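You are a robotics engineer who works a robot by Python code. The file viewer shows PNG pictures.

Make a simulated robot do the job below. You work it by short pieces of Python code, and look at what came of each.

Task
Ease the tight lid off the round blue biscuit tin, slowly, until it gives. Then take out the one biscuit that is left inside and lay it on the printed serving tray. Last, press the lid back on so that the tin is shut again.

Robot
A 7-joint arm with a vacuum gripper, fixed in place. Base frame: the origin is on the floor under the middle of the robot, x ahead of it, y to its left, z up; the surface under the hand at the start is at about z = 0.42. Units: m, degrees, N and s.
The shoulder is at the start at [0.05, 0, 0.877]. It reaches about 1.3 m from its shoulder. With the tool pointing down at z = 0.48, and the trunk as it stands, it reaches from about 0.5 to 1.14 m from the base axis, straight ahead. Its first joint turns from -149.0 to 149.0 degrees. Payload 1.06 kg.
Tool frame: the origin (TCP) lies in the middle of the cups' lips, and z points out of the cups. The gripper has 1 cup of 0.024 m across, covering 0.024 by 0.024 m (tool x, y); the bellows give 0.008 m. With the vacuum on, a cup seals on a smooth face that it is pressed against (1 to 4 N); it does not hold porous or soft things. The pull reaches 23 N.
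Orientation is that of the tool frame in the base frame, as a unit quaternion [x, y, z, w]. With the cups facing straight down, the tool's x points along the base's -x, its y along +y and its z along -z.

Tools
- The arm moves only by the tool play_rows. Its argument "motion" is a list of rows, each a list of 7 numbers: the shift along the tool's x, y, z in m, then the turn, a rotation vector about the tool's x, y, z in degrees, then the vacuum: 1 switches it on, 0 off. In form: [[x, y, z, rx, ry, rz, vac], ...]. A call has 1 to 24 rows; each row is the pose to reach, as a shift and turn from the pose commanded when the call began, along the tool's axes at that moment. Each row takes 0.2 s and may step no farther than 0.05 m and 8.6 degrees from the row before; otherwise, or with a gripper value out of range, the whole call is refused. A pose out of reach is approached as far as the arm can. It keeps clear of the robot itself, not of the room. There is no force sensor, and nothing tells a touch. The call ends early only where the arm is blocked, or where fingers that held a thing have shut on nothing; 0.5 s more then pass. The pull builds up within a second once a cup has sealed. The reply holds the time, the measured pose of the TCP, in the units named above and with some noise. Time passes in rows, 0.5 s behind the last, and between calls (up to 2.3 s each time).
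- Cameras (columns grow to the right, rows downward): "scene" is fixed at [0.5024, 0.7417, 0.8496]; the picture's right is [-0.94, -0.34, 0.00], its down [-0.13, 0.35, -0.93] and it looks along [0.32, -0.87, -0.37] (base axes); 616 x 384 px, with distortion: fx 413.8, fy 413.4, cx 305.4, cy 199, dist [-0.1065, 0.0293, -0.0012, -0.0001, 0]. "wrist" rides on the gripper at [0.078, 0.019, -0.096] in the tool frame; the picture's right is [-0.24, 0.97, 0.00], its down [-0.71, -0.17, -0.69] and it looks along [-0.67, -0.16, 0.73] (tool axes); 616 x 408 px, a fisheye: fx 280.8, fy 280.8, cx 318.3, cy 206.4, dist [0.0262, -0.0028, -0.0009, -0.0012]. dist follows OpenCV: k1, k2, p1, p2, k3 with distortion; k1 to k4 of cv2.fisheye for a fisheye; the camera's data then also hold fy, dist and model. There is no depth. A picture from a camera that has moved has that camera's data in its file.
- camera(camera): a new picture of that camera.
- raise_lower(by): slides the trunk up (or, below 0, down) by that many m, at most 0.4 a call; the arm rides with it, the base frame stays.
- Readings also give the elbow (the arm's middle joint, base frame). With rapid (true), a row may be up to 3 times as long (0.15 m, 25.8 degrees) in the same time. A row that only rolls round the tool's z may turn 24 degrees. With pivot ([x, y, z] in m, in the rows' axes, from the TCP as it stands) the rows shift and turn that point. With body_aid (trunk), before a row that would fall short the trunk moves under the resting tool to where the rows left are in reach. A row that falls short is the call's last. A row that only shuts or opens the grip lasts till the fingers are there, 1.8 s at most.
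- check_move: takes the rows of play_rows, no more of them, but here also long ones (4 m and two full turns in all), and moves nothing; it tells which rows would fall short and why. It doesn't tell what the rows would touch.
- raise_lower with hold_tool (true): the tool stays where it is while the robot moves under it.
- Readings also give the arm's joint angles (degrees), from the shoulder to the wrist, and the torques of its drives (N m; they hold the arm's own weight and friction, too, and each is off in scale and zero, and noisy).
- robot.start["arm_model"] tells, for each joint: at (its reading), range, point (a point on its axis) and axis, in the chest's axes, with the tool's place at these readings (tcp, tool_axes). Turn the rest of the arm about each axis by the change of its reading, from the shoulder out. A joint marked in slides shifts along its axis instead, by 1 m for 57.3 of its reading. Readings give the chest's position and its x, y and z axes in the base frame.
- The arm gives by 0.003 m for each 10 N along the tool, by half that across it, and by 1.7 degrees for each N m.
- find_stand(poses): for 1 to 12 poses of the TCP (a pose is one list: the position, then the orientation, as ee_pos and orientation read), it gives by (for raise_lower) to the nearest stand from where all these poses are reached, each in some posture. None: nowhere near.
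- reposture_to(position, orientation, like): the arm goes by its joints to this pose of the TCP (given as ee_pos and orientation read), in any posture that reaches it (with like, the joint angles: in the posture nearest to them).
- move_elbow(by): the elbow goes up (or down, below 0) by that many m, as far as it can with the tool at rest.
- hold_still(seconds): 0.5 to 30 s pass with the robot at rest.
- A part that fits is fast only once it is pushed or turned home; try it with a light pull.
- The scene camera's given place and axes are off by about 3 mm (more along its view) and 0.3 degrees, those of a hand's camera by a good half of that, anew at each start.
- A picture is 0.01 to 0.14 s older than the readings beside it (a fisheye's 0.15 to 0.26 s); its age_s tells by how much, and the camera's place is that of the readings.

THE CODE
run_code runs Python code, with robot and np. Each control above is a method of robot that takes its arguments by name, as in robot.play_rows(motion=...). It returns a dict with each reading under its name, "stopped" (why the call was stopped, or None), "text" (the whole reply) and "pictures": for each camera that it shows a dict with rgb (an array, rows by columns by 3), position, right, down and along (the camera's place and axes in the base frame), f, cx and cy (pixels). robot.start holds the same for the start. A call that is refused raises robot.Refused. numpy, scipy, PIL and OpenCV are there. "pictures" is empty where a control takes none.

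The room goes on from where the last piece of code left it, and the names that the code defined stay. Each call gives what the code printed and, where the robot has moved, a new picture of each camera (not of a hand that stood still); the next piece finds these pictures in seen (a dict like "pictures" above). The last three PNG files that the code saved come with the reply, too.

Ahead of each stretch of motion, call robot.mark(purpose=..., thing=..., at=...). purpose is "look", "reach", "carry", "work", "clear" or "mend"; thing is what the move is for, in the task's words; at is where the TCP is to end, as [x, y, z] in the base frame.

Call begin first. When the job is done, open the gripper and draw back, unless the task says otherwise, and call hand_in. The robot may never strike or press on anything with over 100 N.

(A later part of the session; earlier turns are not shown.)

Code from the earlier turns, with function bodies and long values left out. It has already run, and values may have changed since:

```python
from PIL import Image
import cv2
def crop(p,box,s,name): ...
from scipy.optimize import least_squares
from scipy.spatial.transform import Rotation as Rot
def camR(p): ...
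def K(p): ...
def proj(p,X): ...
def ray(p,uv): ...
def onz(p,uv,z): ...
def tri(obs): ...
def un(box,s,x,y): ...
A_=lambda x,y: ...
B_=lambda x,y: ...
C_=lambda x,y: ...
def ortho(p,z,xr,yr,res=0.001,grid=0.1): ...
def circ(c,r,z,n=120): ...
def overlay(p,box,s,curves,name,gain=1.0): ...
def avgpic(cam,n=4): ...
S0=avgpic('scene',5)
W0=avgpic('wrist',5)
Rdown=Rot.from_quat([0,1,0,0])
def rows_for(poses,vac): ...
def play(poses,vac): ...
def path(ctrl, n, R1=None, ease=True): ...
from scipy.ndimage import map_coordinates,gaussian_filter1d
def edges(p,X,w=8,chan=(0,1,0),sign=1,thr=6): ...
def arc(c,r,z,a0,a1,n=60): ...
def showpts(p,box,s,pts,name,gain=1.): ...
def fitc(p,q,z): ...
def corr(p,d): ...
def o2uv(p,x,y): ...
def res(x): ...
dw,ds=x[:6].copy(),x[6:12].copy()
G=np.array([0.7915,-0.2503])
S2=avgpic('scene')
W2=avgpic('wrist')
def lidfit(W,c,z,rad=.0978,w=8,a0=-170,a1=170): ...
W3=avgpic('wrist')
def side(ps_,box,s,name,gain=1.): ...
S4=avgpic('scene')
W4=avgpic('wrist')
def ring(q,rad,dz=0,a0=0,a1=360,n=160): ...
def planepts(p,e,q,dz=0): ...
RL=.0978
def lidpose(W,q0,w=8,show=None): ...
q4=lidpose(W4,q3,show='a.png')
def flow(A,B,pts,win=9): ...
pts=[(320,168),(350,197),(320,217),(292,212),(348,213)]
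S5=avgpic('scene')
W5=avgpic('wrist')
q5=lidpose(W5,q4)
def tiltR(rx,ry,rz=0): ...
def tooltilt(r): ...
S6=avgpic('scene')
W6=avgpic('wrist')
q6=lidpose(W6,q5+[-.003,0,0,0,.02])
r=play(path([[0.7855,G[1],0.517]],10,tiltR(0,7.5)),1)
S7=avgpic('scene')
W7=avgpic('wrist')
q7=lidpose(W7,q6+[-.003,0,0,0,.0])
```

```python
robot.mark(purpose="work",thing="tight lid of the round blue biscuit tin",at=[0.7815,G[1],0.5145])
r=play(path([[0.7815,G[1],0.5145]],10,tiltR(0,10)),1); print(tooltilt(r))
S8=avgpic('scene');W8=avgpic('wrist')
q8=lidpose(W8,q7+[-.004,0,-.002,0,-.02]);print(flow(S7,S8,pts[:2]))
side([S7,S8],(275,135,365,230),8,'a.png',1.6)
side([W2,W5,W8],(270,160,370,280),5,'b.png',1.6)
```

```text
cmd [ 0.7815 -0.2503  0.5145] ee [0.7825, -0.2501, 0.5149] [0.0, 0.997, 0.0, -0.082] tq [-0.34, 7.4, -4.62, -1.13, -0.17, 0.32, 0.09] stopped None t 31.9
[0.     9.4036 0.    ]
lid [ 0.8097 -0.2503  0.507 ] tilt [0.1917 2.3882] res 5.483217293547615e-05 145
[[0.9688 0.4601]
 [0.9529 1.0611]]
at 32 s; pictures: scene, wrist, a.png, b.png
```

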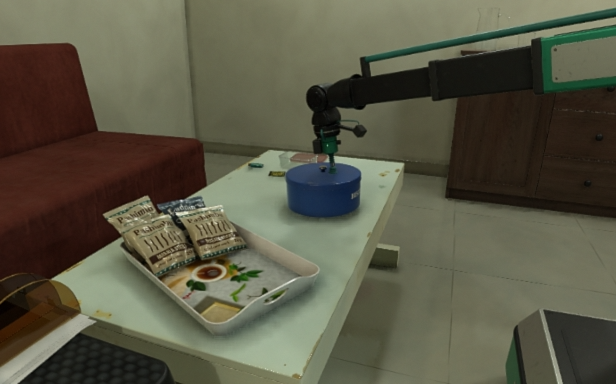

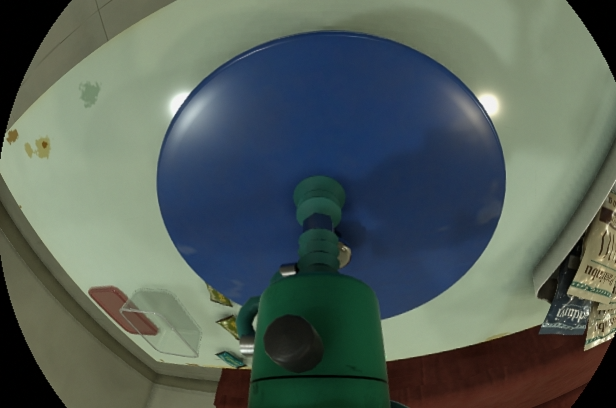

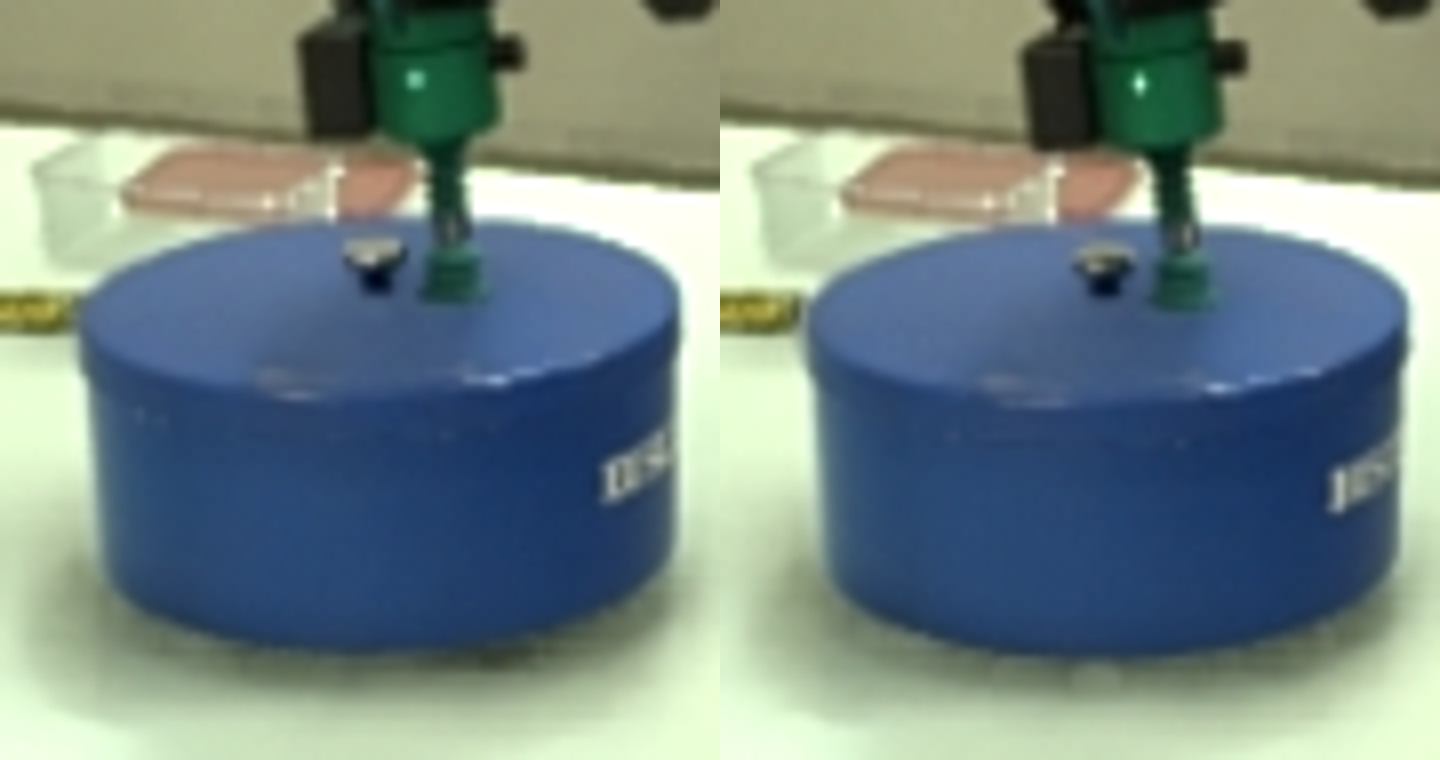

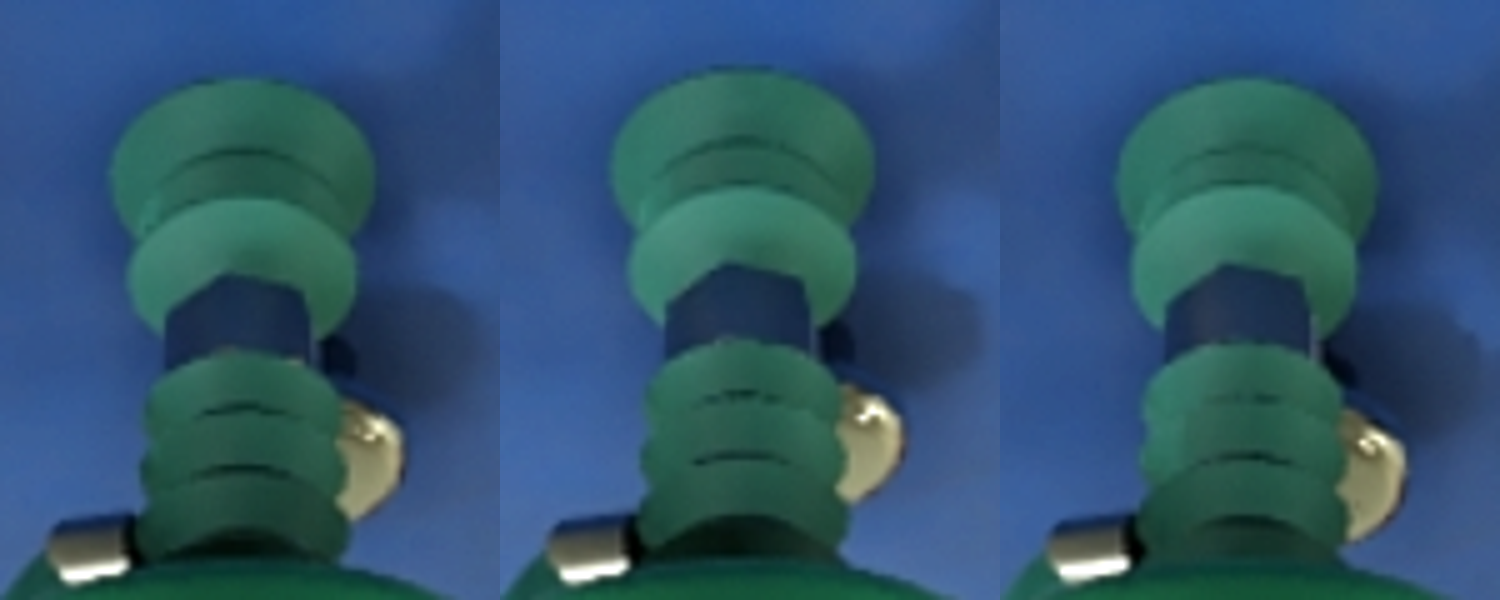

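```python
robot.mark(purpose="work",thing="tight lid of the round blue biscuit tin",at=[0.793,G[1],0.513])
r=play(path([[0.793,G[1],0.513]],16,tiltR(0,-10)),1); print(tooltilt(r))
S9=avgpic('scene');W9=avgpic('wrist')
q9=lidpose(W9,[.819,-.2503,.508,0,-.035]);print(flow(S2,S9,pts[:2]))
side([S2,S9],(275,135,365,230),8,'a.png',1.6)
side([W2,W9],(200,0,440,70),3,'b.png',1.4)
```

```text
cmd [ 0.793  -0.2503  0.513 ] ee [0.7939, -0.2516, 0.5117] [0.0, 0.996, 0.001, 0.088] tq [-0.46, 9.01, -3.57, -0.17, -0.14, -0.08, 0.08] stopped None t 35.5
[  0.1148 -10.0983   0.    ]
lid [ 0.8193 -0.2495  0.5075] tilt [-0.0425 -1.1925] res 5.9946967098212234e-05 143
[[ 0.4355 -0.6605]
 [-0.135  -0.0991]]
at 36 s; pictures: scene, wrist, a.png, b.png
```

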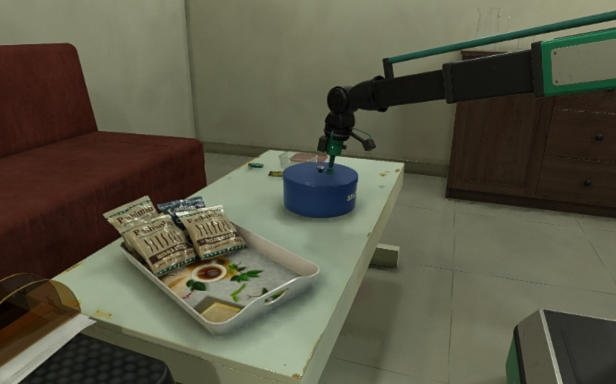

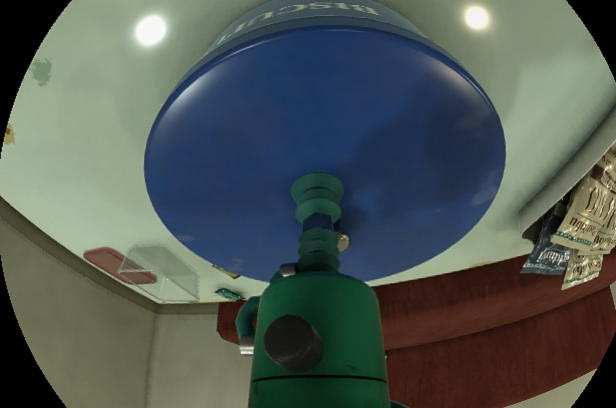

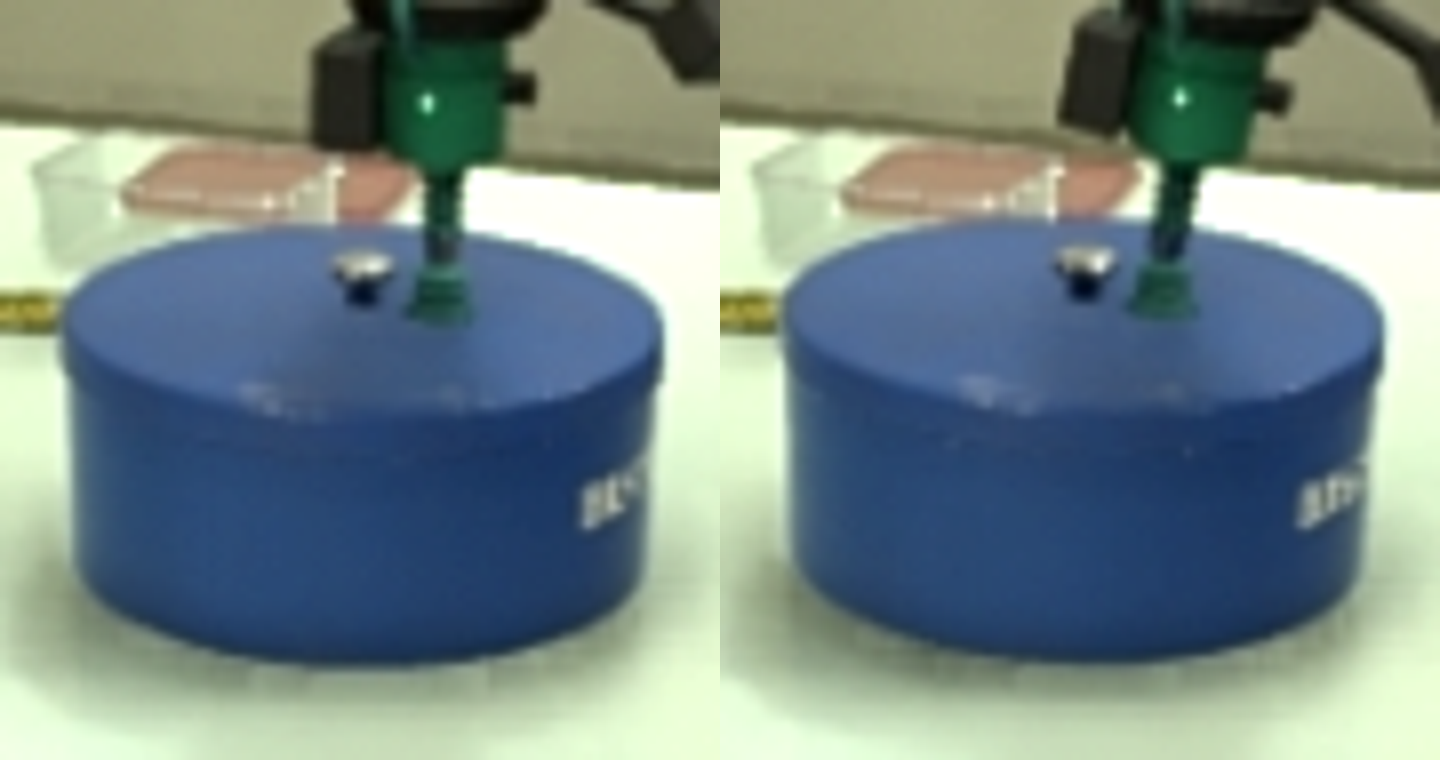

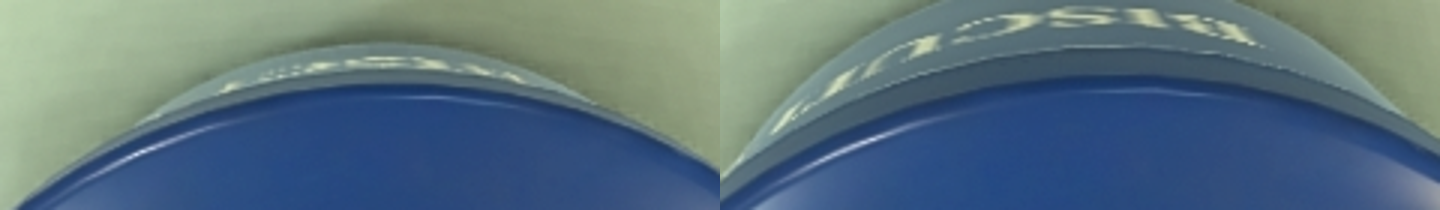

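```python
robot.mark(purpose="work",thing="tight lid of the round blue biscuit tin",at=[*G,0.523])
r=play(path([[*G,0.523]],20,tiltR(0,-1.5)),1); print(tooltilt(r))
S10=avgpic('scene');W10=avgpic('wrist')
q10=lidpose(W10,[.819,-.2503,.517,0,0]);print(flow(S5,S10,[(320,166),(351,194)]))
side([S2,S10],(275,135,365,230),8,'a.png',1.6)
side([W3,W10],(200,0,440,70),3,'b.png',1.4)
```

```text
cmd [ 0.7915 -0.2503  0.523 ] ee [0.792, -0.2502, 0.5228] [0.001, 1.0, 0.002, 0.015] tq [-0.2, 7.58, -6.52, -3.34, -0.32, -0.25, 0.08] stopped None t 39.7
[ 0.2292 -1.7187 -0.1146]
lid [ 0.8163 -0.2502  0.5123] tilt [0.1412 6.1837] res 6.625776258507854e-05 141
[[ 0.3842 -1.4819]
 [ 1.8337 -3.9589]]
at 40 s; pictures: scene, wrist, a.png, b.png
```

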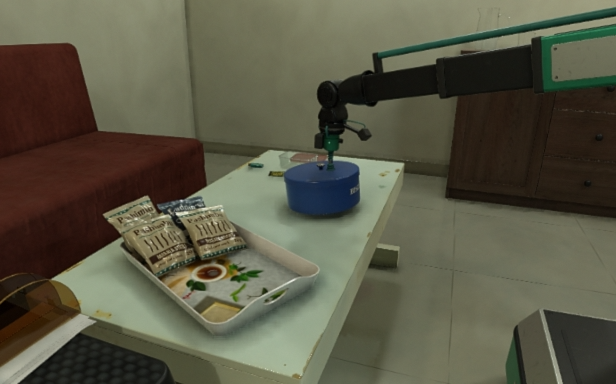

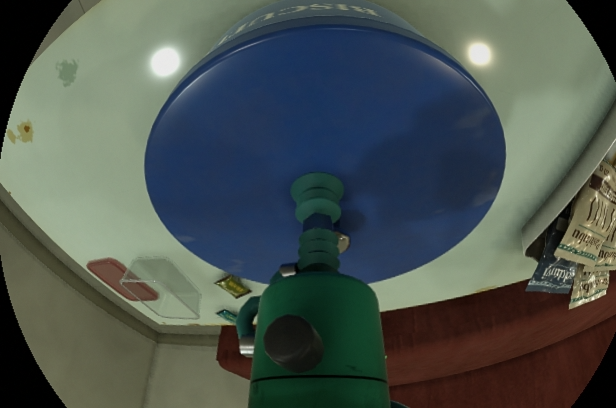

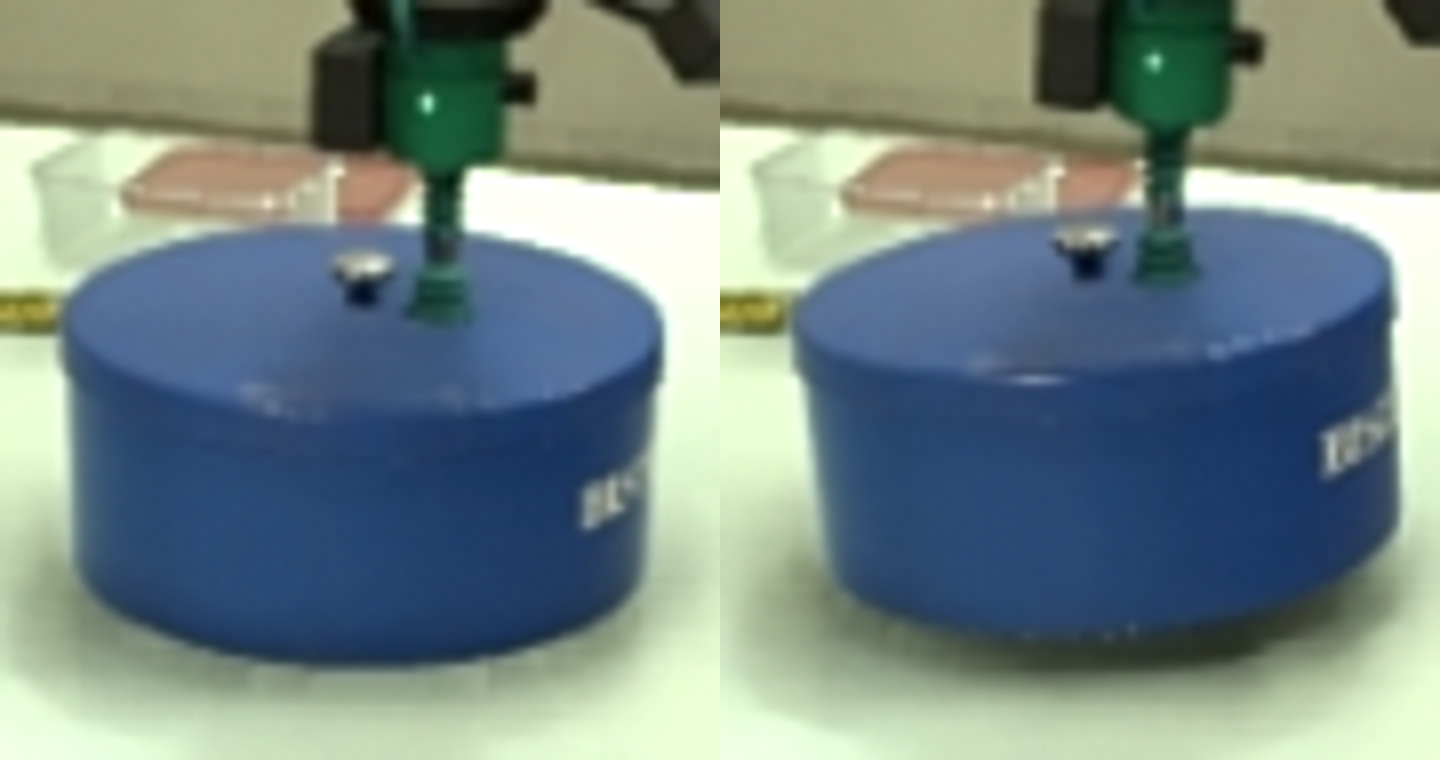

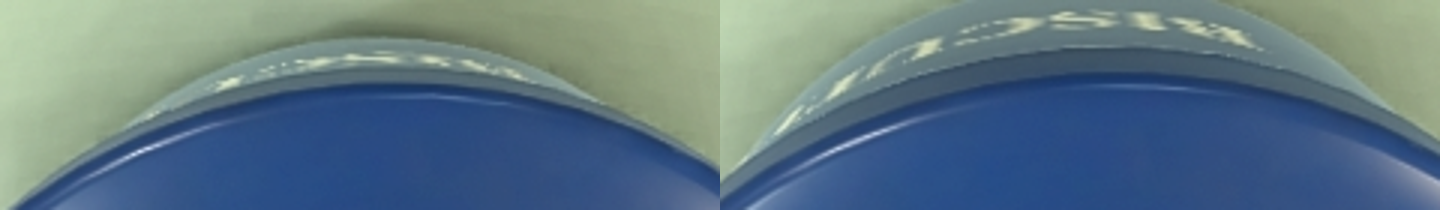

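```python
robot.mark(purpose="work",thing="tight lid of the round blue biscuit tin",at=[*G,0.536])
ps=path([[*G,0.5088]],7,tiltR(0,0.7))
Rb=tiltR(0,0)
ps+=[(np.array([*G,z]),Rb) for z in(0.5105,0.532,0.536)]
r=play(ps,1); print(tooltilt(r))
S11=avgpic('scene');W11=avgpic('wrist')
q11=lidpose(W11,[.819,-.2503,.529,0,0.02])
side([S2,S11],(275,125,365,230),8,'a.png',1.6)
```

```text
cmd [ 0.7915 -0.2503  0.536 ] ee [0.7913, -0.2498, 0.535] [0.001, 1.0, 0.002, -0.002] tq [-0.64, 8.87, -4.57, -1.83, -0.2, 0.19, 0.04] stopped None t 42.2
[ 0.2292  0.2292 -0.1146]
lid [ 0.8181 -0.2505  0.5279] tilt [0.2535 2.2591] res 6.232204593015211e-05 143
at 42 s; pictures: scene, wrist, a.png
```

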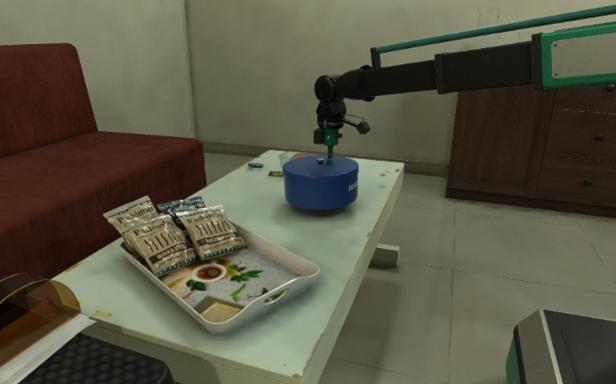

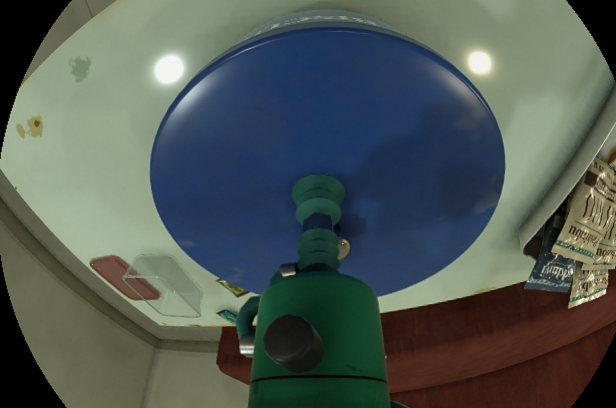

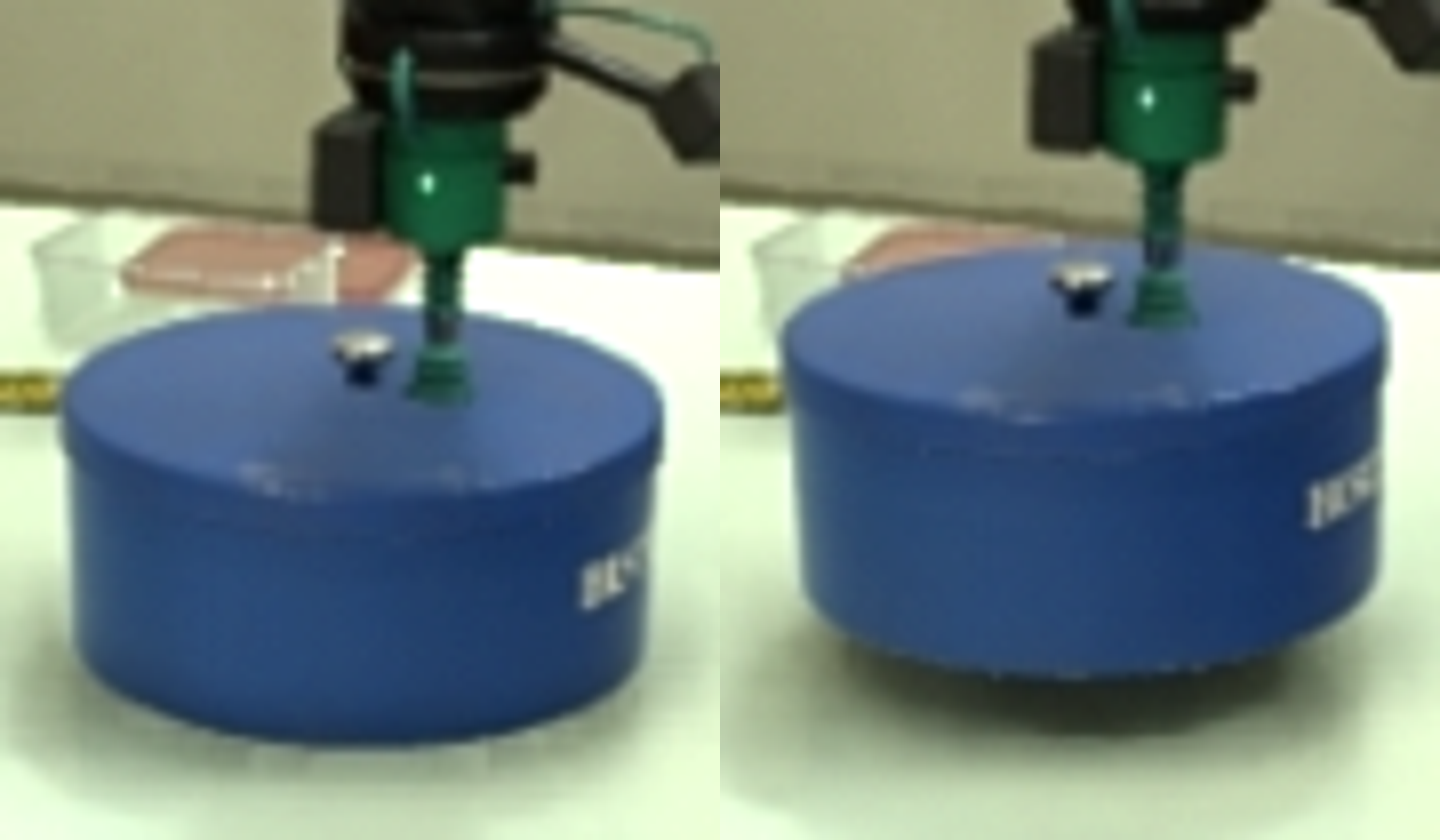

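```python
print(r['text'])
def scenefit(S,q):
    p=corr(S,ds); R=Rot.from_rotvec([q[3],q[4],0])
    top=edges(p,ring(q,RL,0,-150,5,60),3,chan=(1,.5,0)); top=top[abs(top[:,0]-331)>7]
    bot=edges(p,ring(q,RL-.003,-.088,50,165,50),4,thr=2.5)
    def dz(e,rad,d0):
        return least_squares(lambda d:np.linalg.norm(planepts(p,e,q,d[0])[:,:2],axis=1)-rad,[d0],loss='soft_l1',f_scale=.001).x[0]
    a,b=dz(top,RL,0),dz(bot,RL-.003,-.088)
    g=S['rgb'][...,0].astype(float)
    u=proj(p,ring(q,RL-.002,-.04,158,158,1))[0]; x0,y0=int(round(u[0])),int(round(u[1]))
    w=np.clip(g[y0-7:y0+8,x0-5:x0+3]-45,0,None); yy,xx=np.mgrid[y0-7:y0+8,x0-5:x0+3]
    t=np.array([(w*xx).sum(),(w*yy).sum()])/w.sum()
    d=R.inv().apply(ray(p,t)[0]);o=R.inv().apply(p['position']-q[:3]); s=min(np.roots([d[:2]@d[:2],2*o[:2]@d[:2],o[:2]@o[:2]-(RL-.002)**2]).real); T=o+s*d
    return np.round([a*1e3,b*1e3,(a-b)*1e3,(a-T[2])*1e3,np.degrees(np.arctan2(T[1],T[0]))],2),len(top),len(bot)
for i in range(1,12): print(i,scenefit(globals()['S%d'%i],globals()['q%d'%i]))
def unwrap(W,q,rad=RL-.002):
    p=corr(W,dw);R=Rot.from_rotvec([q[3],q[4],0]); A,Z=np.meshgrid(np.radians(np.linspace(135,225,600)),np.linspace(0.005,-.095,400))
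    X=q[:3]+R.apply(np.c_[rad*np.cos(A.ravel()),rad*np.sin(A.ravel()),Z.ravel()]); uv=proj(p,X).reshape(*A.shape,2).astype(np.float32)
    return cv2.remap(W['rgb'],uv[...,0],uv[...,1],cv2.INTER_CUBIC)
Image.fromarray(np.hstack([unwrap(W9,q9),unwrap(W10,q10)])).save('a.png')
side([W5,W11],(220,0,420,60),4,'b.png',1.4)
```

```text
time_s: 42.2
ee_pos: [0.7913, -0.2498, 0.535]
orientation: [0.001, 1.0, 0.002, -0.002]
joint angles: [18.7, 79.3, 9.0, 9.2, 0.1, -79.6, -18.7]
joint torques: [-0.64, 8.87, -4.57, -1.83, -0.2, 0.19, 0.04]
elbow: [0.6962, -0.2207, 0.747]
joints allow a turn about the tool's z of: [190.0, -150.0]
trunk travel left (down, up): [-0.372, 0.338]
chest position: [0.0002, -0.0004, 0.8763]
chest axes: [[1.0, 0.0, -0.0003], [0.0, 1.0, 0.0001], [0.0003, -0.0001, 1.0]]
1 (array([  0.13, -87.  ,  87.13,  43.9 , 159.61]), 50, 50)
2 (array([ -0.36, -87.55,  87.19,  43.9 , 160.96]), 50, 50)
3 (array([  0.09, -90.4 ,  90.5 ,  44.93, 159.21]), 50, 50)
4 (array([  0.21, -89.27,  89.48,  44.71, 159.27]), 50, 50)
5 (array([  0.27, -90.12,  90.39,  44.6 , 159.33]), 50, 50)
6 (array([  0.86, -94.28,  95.14,  44.14, 158.48]), 51, 50)
7 (array([  1.56, -88.46,  90.01,  44.27, 159.3 ]), 51, 50)
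8 (array([  1.02, -86.93,  87.95,  44.03, 158.64]), 51, 50)
9 (array([ -1.31, -88.6 ,  87.29,  45.24, 160.15]), 51, 50)
10 (array([  1.35, -96.29,  97.63,  43.94, 158.88]), 51, 50)
11 (array([ -0.16, -96.08,  95.93,  43.5 , 159.43]), 47, 20)
at 42 s; pictures: a.png, b.png
```

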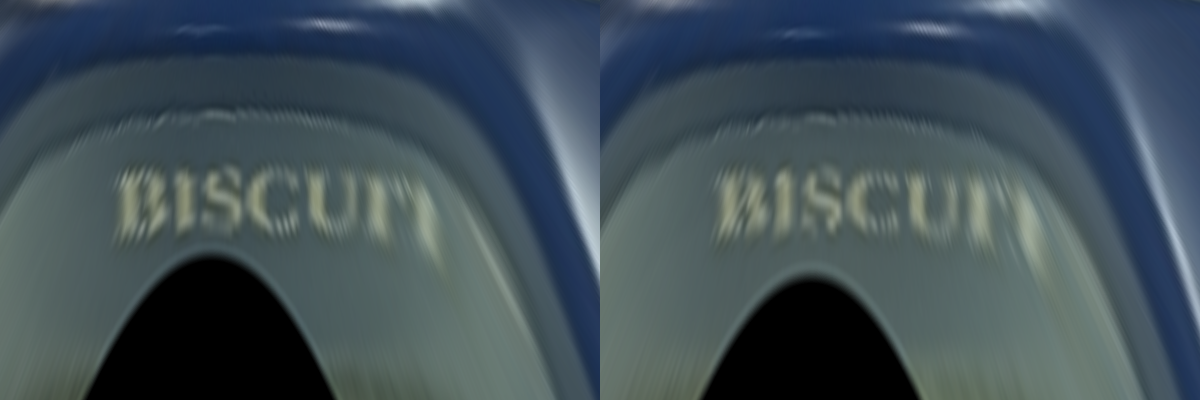

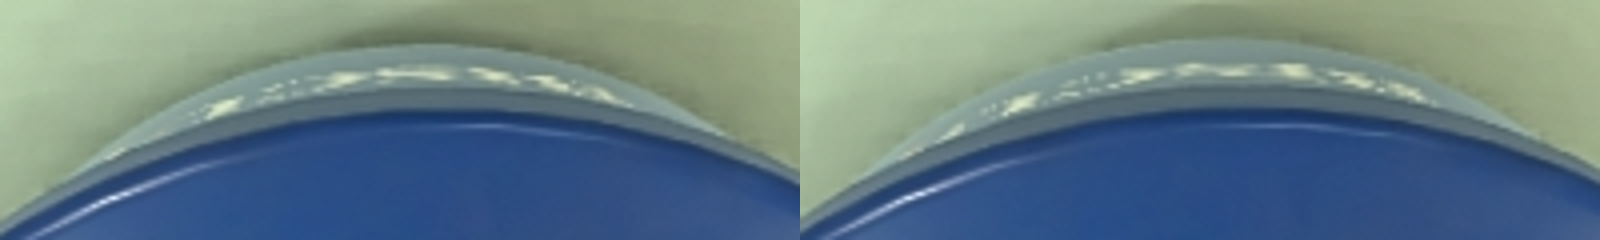

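```python
robot.mark(purpose="work",thing="tight lid of the round blue biscuit tin",at=[*G,0.557])
Rb=tiltR(0,-1.5)
r=play([(np.array([*G,z]),Rb) for z in(0.548,0.557,0.5075,0.557)],1); print(r['text'])
S12=avgpic('scene');W12=avgpic('wrist')
q12=lidpose(W12,[.819,-.2503,.550,0,0.02])
side([S11,S12],(275,115,365,230),8,'a.png',1.6)
```

```text
cmd [ 0.7915 -0.2503  0.557 ] ee [0.7919, -0.2494, 0.5546] [0.0, 1.0, 0.0, 0.012] tq [-0.63, 8.54, -4.84, -1.95, -0.28, -0.04, 0.11] stopped None t 43.5
time_s: 43.5
ee_pos: [0.7919, -0.2494, 0.5546]
orientation: [0.0, 1.0, 0.0, 0.012]
joint angles: [18.7, 80.7, 8.7, 8.9, 0.5, -79.4, -18.8]
joint torques: [-0.63, 8.54, -4.84, -1.95, -0.28, -0.04, 0.11]
elbow: [0.6942, -0.2188, 0.7661]
joints allow a turn about the tool's z of: [190.0, -150.0]
trunk travel left (down, up): [-0.372, 0.338]
chest position: [0.0003, -0.0004, 0.8763]
chest axes: [[1.0, 0.0, -0.0005], [0.0, 1.0, 0.0001], [0.0005, -0.0001, 1.0]]
lid [ 0.8179 -0.2496  0.5459] tilt [-0.0233  3.8026] res 5.758983846507193e-05 143
at 43 s; pictures: scene, wrist, a.png
```

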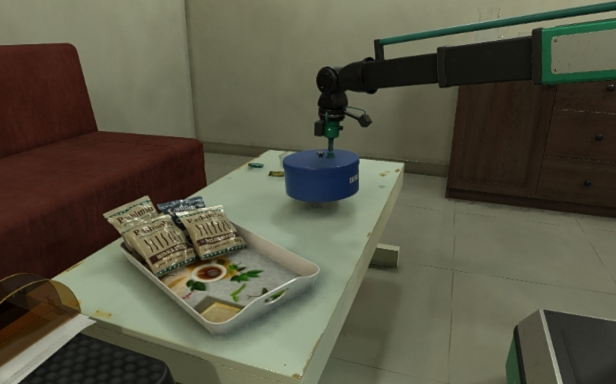

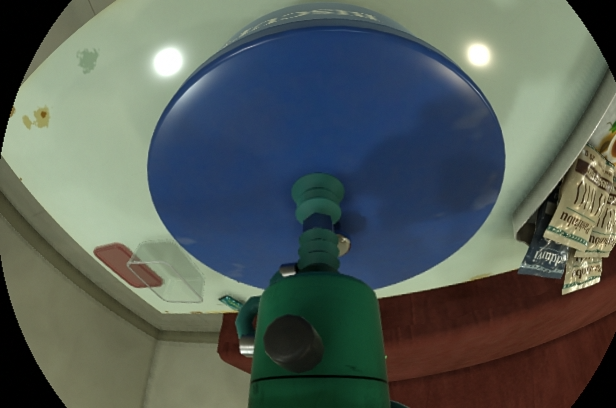

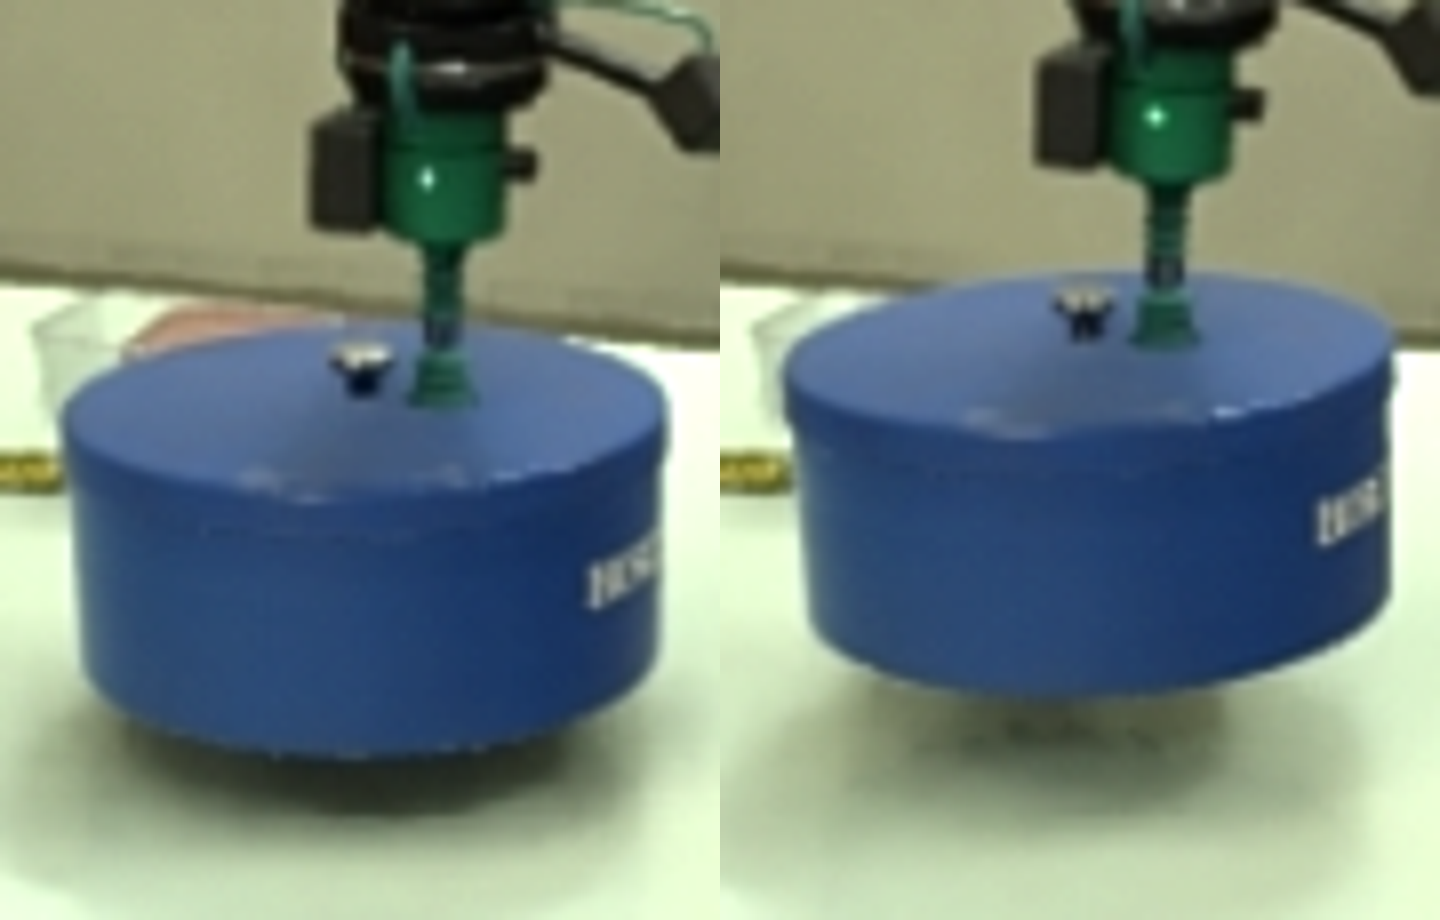

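```python
print(scenefit(S12,q12))
robot.mark(purpose="mend",thing="round blue biscuit tin, set down after it rose with its lid",at=[*G,0.509])
ps=path([[*G,0.509]],10,Rdown)
r=play(ps+[ps[-1]],[1]*10+[0]); print(r['text'])
E=np.array([0.7395,-0.2503])
robot.mark(purpose="reach",thing="rim of the tin's lid",at=[*E,0.5035])
ps=path([[*G,0.54],[*E,0.54],[*E,0.5035]],12)
r=play(ps,[0]*9+[1]*3); print(r['text'])
S13=avgpic('scene');W13=avgpic('wrist')
q13=lidpose(W13,[.818,-.2503,.504,0,0.0])
side([S2,S13],(275,125,385,230),7,'a.png',1.6)
```

```text
(array([  1.16, -85.08,  86.23,  44.4 , 159.96]), 50, 41)
cmd [ 0.7915 -0.2503  0.509 ] ee [0.7915, -0.2499, 0.5079] [0.0, 1.0, 0.002, 0.001] tq [-0.68, 23.29, -8.46, -5.23, -0.22, 0.13, 0.03] stopped None t 46.2
time_s: 46.2
ee_pos: [0.7915, -0.2499, 0.5079]
orientation: [0.0, 1.0, 0.002, 0.001]
joint angles: [18.7, 77.4, 9.1, 9.3, 0.2, -77.4, -18.8]
joint torques: [-0.68, 23.29, -8.46, -5.23, -0.22, 0.13, 0.03]
elbow: [0.6962, -0.2194, 0.7223]
joints allow a turn about the tool's z of: [190.0, -150.0]
trunk travel left (down, up): [-0.372, 0.338]
chest position: [0.0, -0.0003, 0.8763]
chest axes: [[1.0, 0.0, 0.0], [0.0, 1.0, 0.0], [0.0, 0.0, 1.0]]
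cmd [ 0.7395 -0.2503  0.5035] ee [0.7395, -0.2506, 0.5051] [0.0, 1.0, 0.002, 0.003] tq [-0.81, -1.54, -2.35, 1.85, -0.21, 0.07, -0.01] stopped None t 49.0
time_s: 49.0
ee_pos: [0.7395, -0.2506, 0.5051]
orientation: [0.0, 1.0, 0.002, 0.003]
joint angles: [20.0, 76.3, 7.8, 8.0, 0.3, -76.2, -20.1]
joint torques: [-0.81, -1.54, -2.35, 1.85, -0.21, 0.07, -0.01]
elbow: [0.6492, -0.2175, 0.7219]
joints allow a turn about the tool's z of: [190.0, -150.0]
trunk travel left (down, up): [-0.372, 0.338]
chest position: [-0.0002, 0.0005, 0.8764]
chest axes: [[1.0, 0.0, 0.0006], [0.0, 1.0, -0.0002], [-0.0006, 0.0002, 1.0]]
lid [ 0.8177 -0.2496  0.503 ] tilt [ 0.1472 -0.12  ] res 8.820851123224338e-05 132
at 49 s; pictures: scene, wrist, a.png
```

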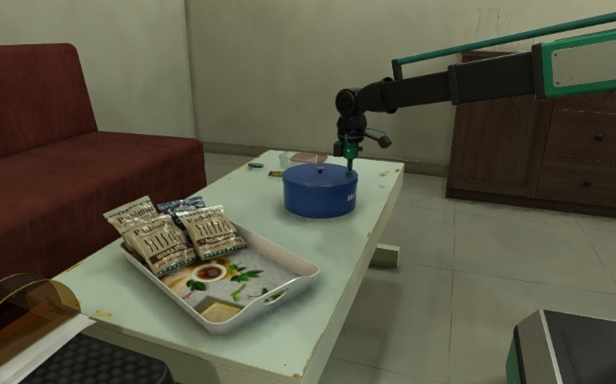

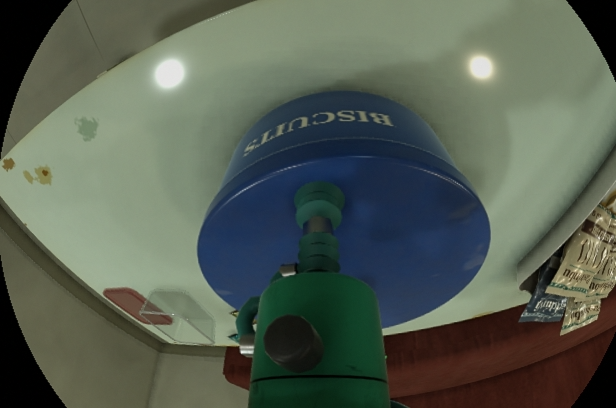

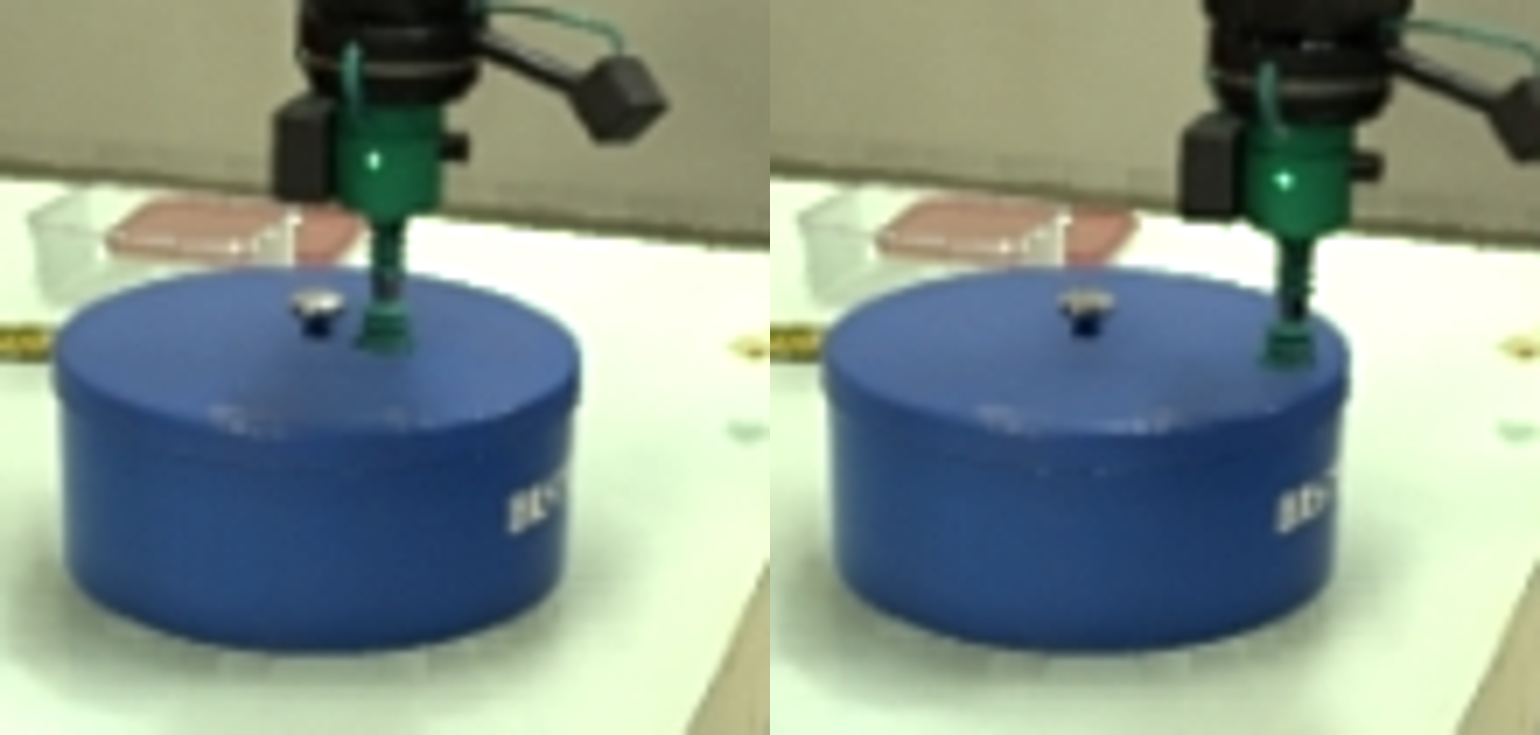

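```python
robot.mark(purpose="work",thing="tight lid of the round blue biscuit tin",at=[*E,0.521])
r=play(path([[*E,0.521]],24,tiltR(0,9)),1); print(r['text'])
S14=avgpic('scene');W14=avgpic('wrist')
q14=lidpose(W14,[.818,-.2503,.512,0,0.08])
side([S13,S14],(275,125,385,230),7,'a.png',1.6)
side([W13,W14],(190,60,500,260),3,'b.png',1.4)
```

```text
cmd [ 0.7395 -0.2503  0.521 ] ee [0.741, -0.2506, 0.5206] [0.001, 0.997, 0.0, -0.076] tq [-0.63, 6.68, -5.18, -1.79, -0.23, 0.21, 0.08] stopped None t 54.0
time_s: 54.0
ee_pos: [0.741, -0.2506, 0.5206]
orientation: [0.001, 0.997, 0.0, -0.076]
joint angles: [19.2, 77.7, 8.5, 8.7, -2.9, -85.9, -18.8]
joint torques: [-0.63, 6.68, -5.18, -1.79, -0.23, 0.21, 0.08]
elbow: [0.6764, -0.2199, 0.7329]
joints allow a turn about the tool's z of: [190.0, -150.0]
trunk travel left (down, up): [-0.372, 0.338]
chest position: [0.0003, 0.0003, 0.8763]
chest axes: [[1.0, 0.0, 0.0], [0.0, 1.0, 0.0], [0.0, 0.0, 1.0]]
lid [ 0.8185 -0.2495  0.5091] tilt [0.0299 4.467 ] res 8.339220991772367e-05 133
at 54 s; pictures: scene, wrist, a.png, b.png
```

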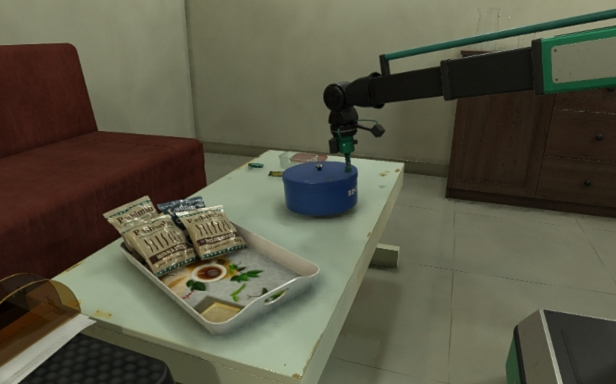

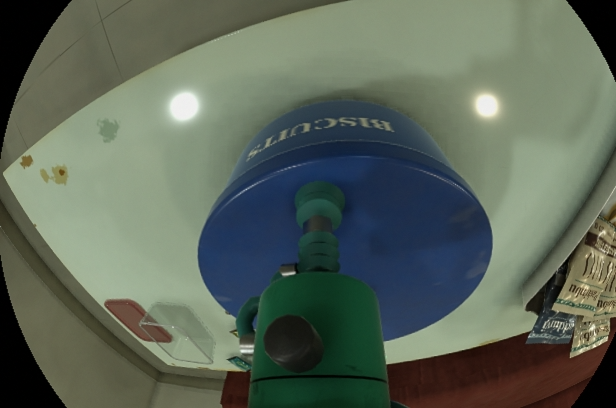

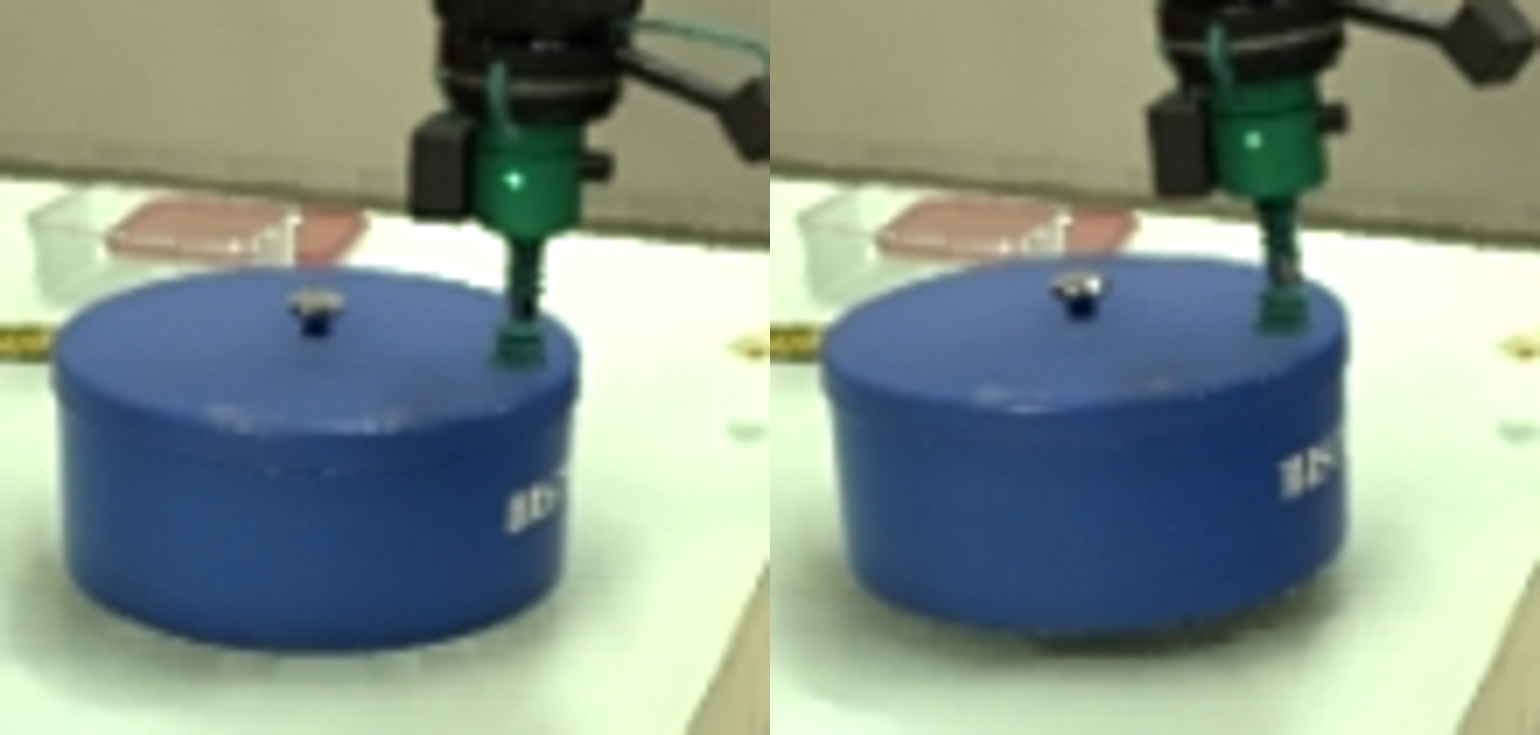

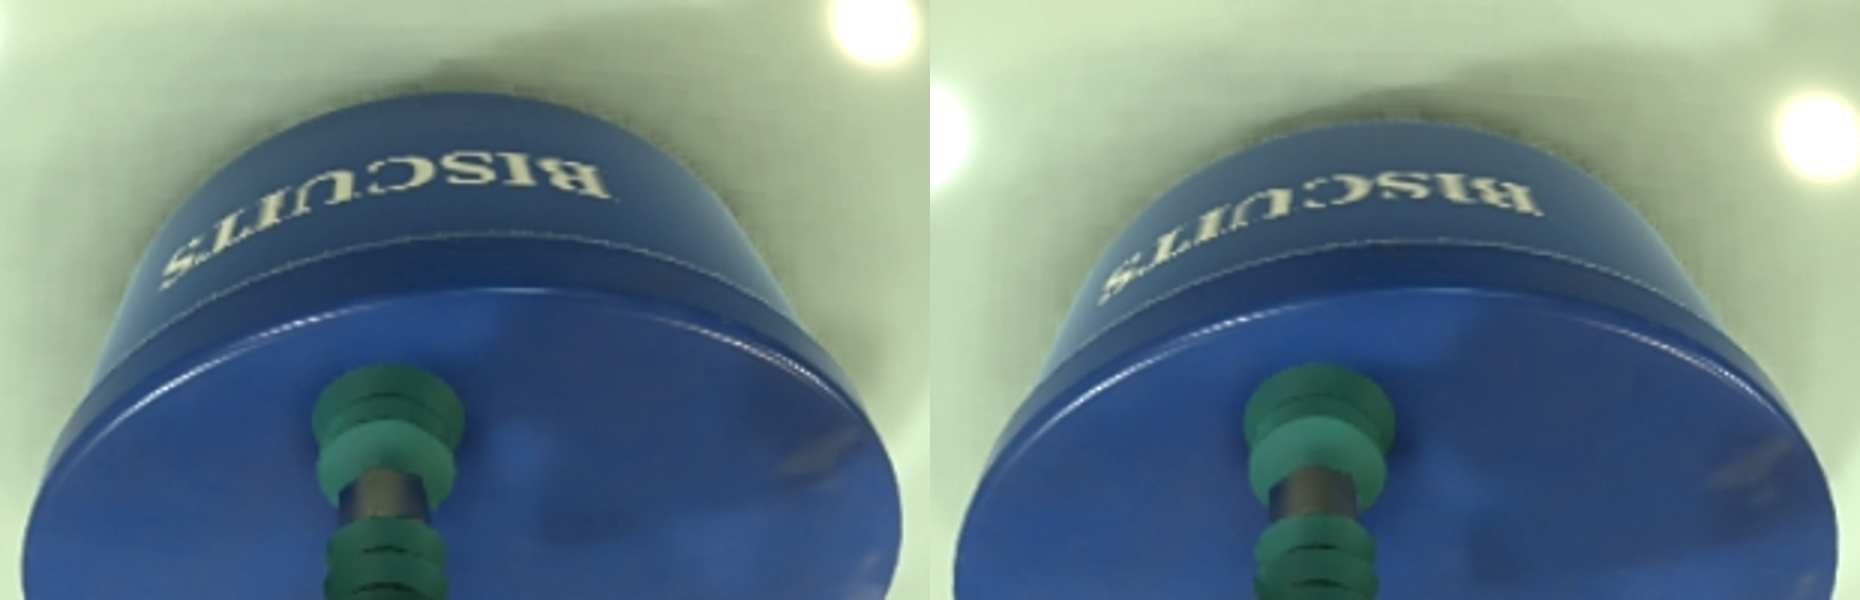

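```python
U=[unwrap(W13,q13,RL-.001),unwrap(W14,q14,RL-.001)]
Image.fromarray(np.clip(np.hstack(U)*1.5,0,255).astype(np.uint8)).save('a.png')
for u in U:
    g=u[:,130:480,0].astype(float).mean(1); z=np.linspace(5,-95,400)
    m=(z<-28)&(z>-62); w=np.clip(g[m]-np.percentile(g[m],15),0,None)
    m2=(z<-8)&(z>-25); d=gaussian_filter1d(g,2,order=1)
    print('text',(w*z[m]).sum()/w.sum(),'skirt edge',z[m2][np.argmax(d[m2])])
s0,w0=corr(S0,ds),corr(W0,dw)
crop(S0,(90,180,340,350),5,'b.png')
for nm,a,b in [('near corner',(318,269),C_(345,117)),('left corner',(216,326),C_(768,290))]: print(nm,tri([(s0,np.array(a,float)),(w0,b)]))
```

```text
text -40.55698838410749 skirt edge -14.548872180451127
text -40.941405711286 skirt edge -15.050125313283207
near corner (array([0.6989, 0.1258, 0.4524]), [array([0.61, 0.22]), array([0.19, 0.75])])
left corner (array([0.7943, 0.3231, 0.447 ]), [array([0.52, 0.33]), array([0.1, 0.5])])
at 54 s; pictures: a.png, b.png
```

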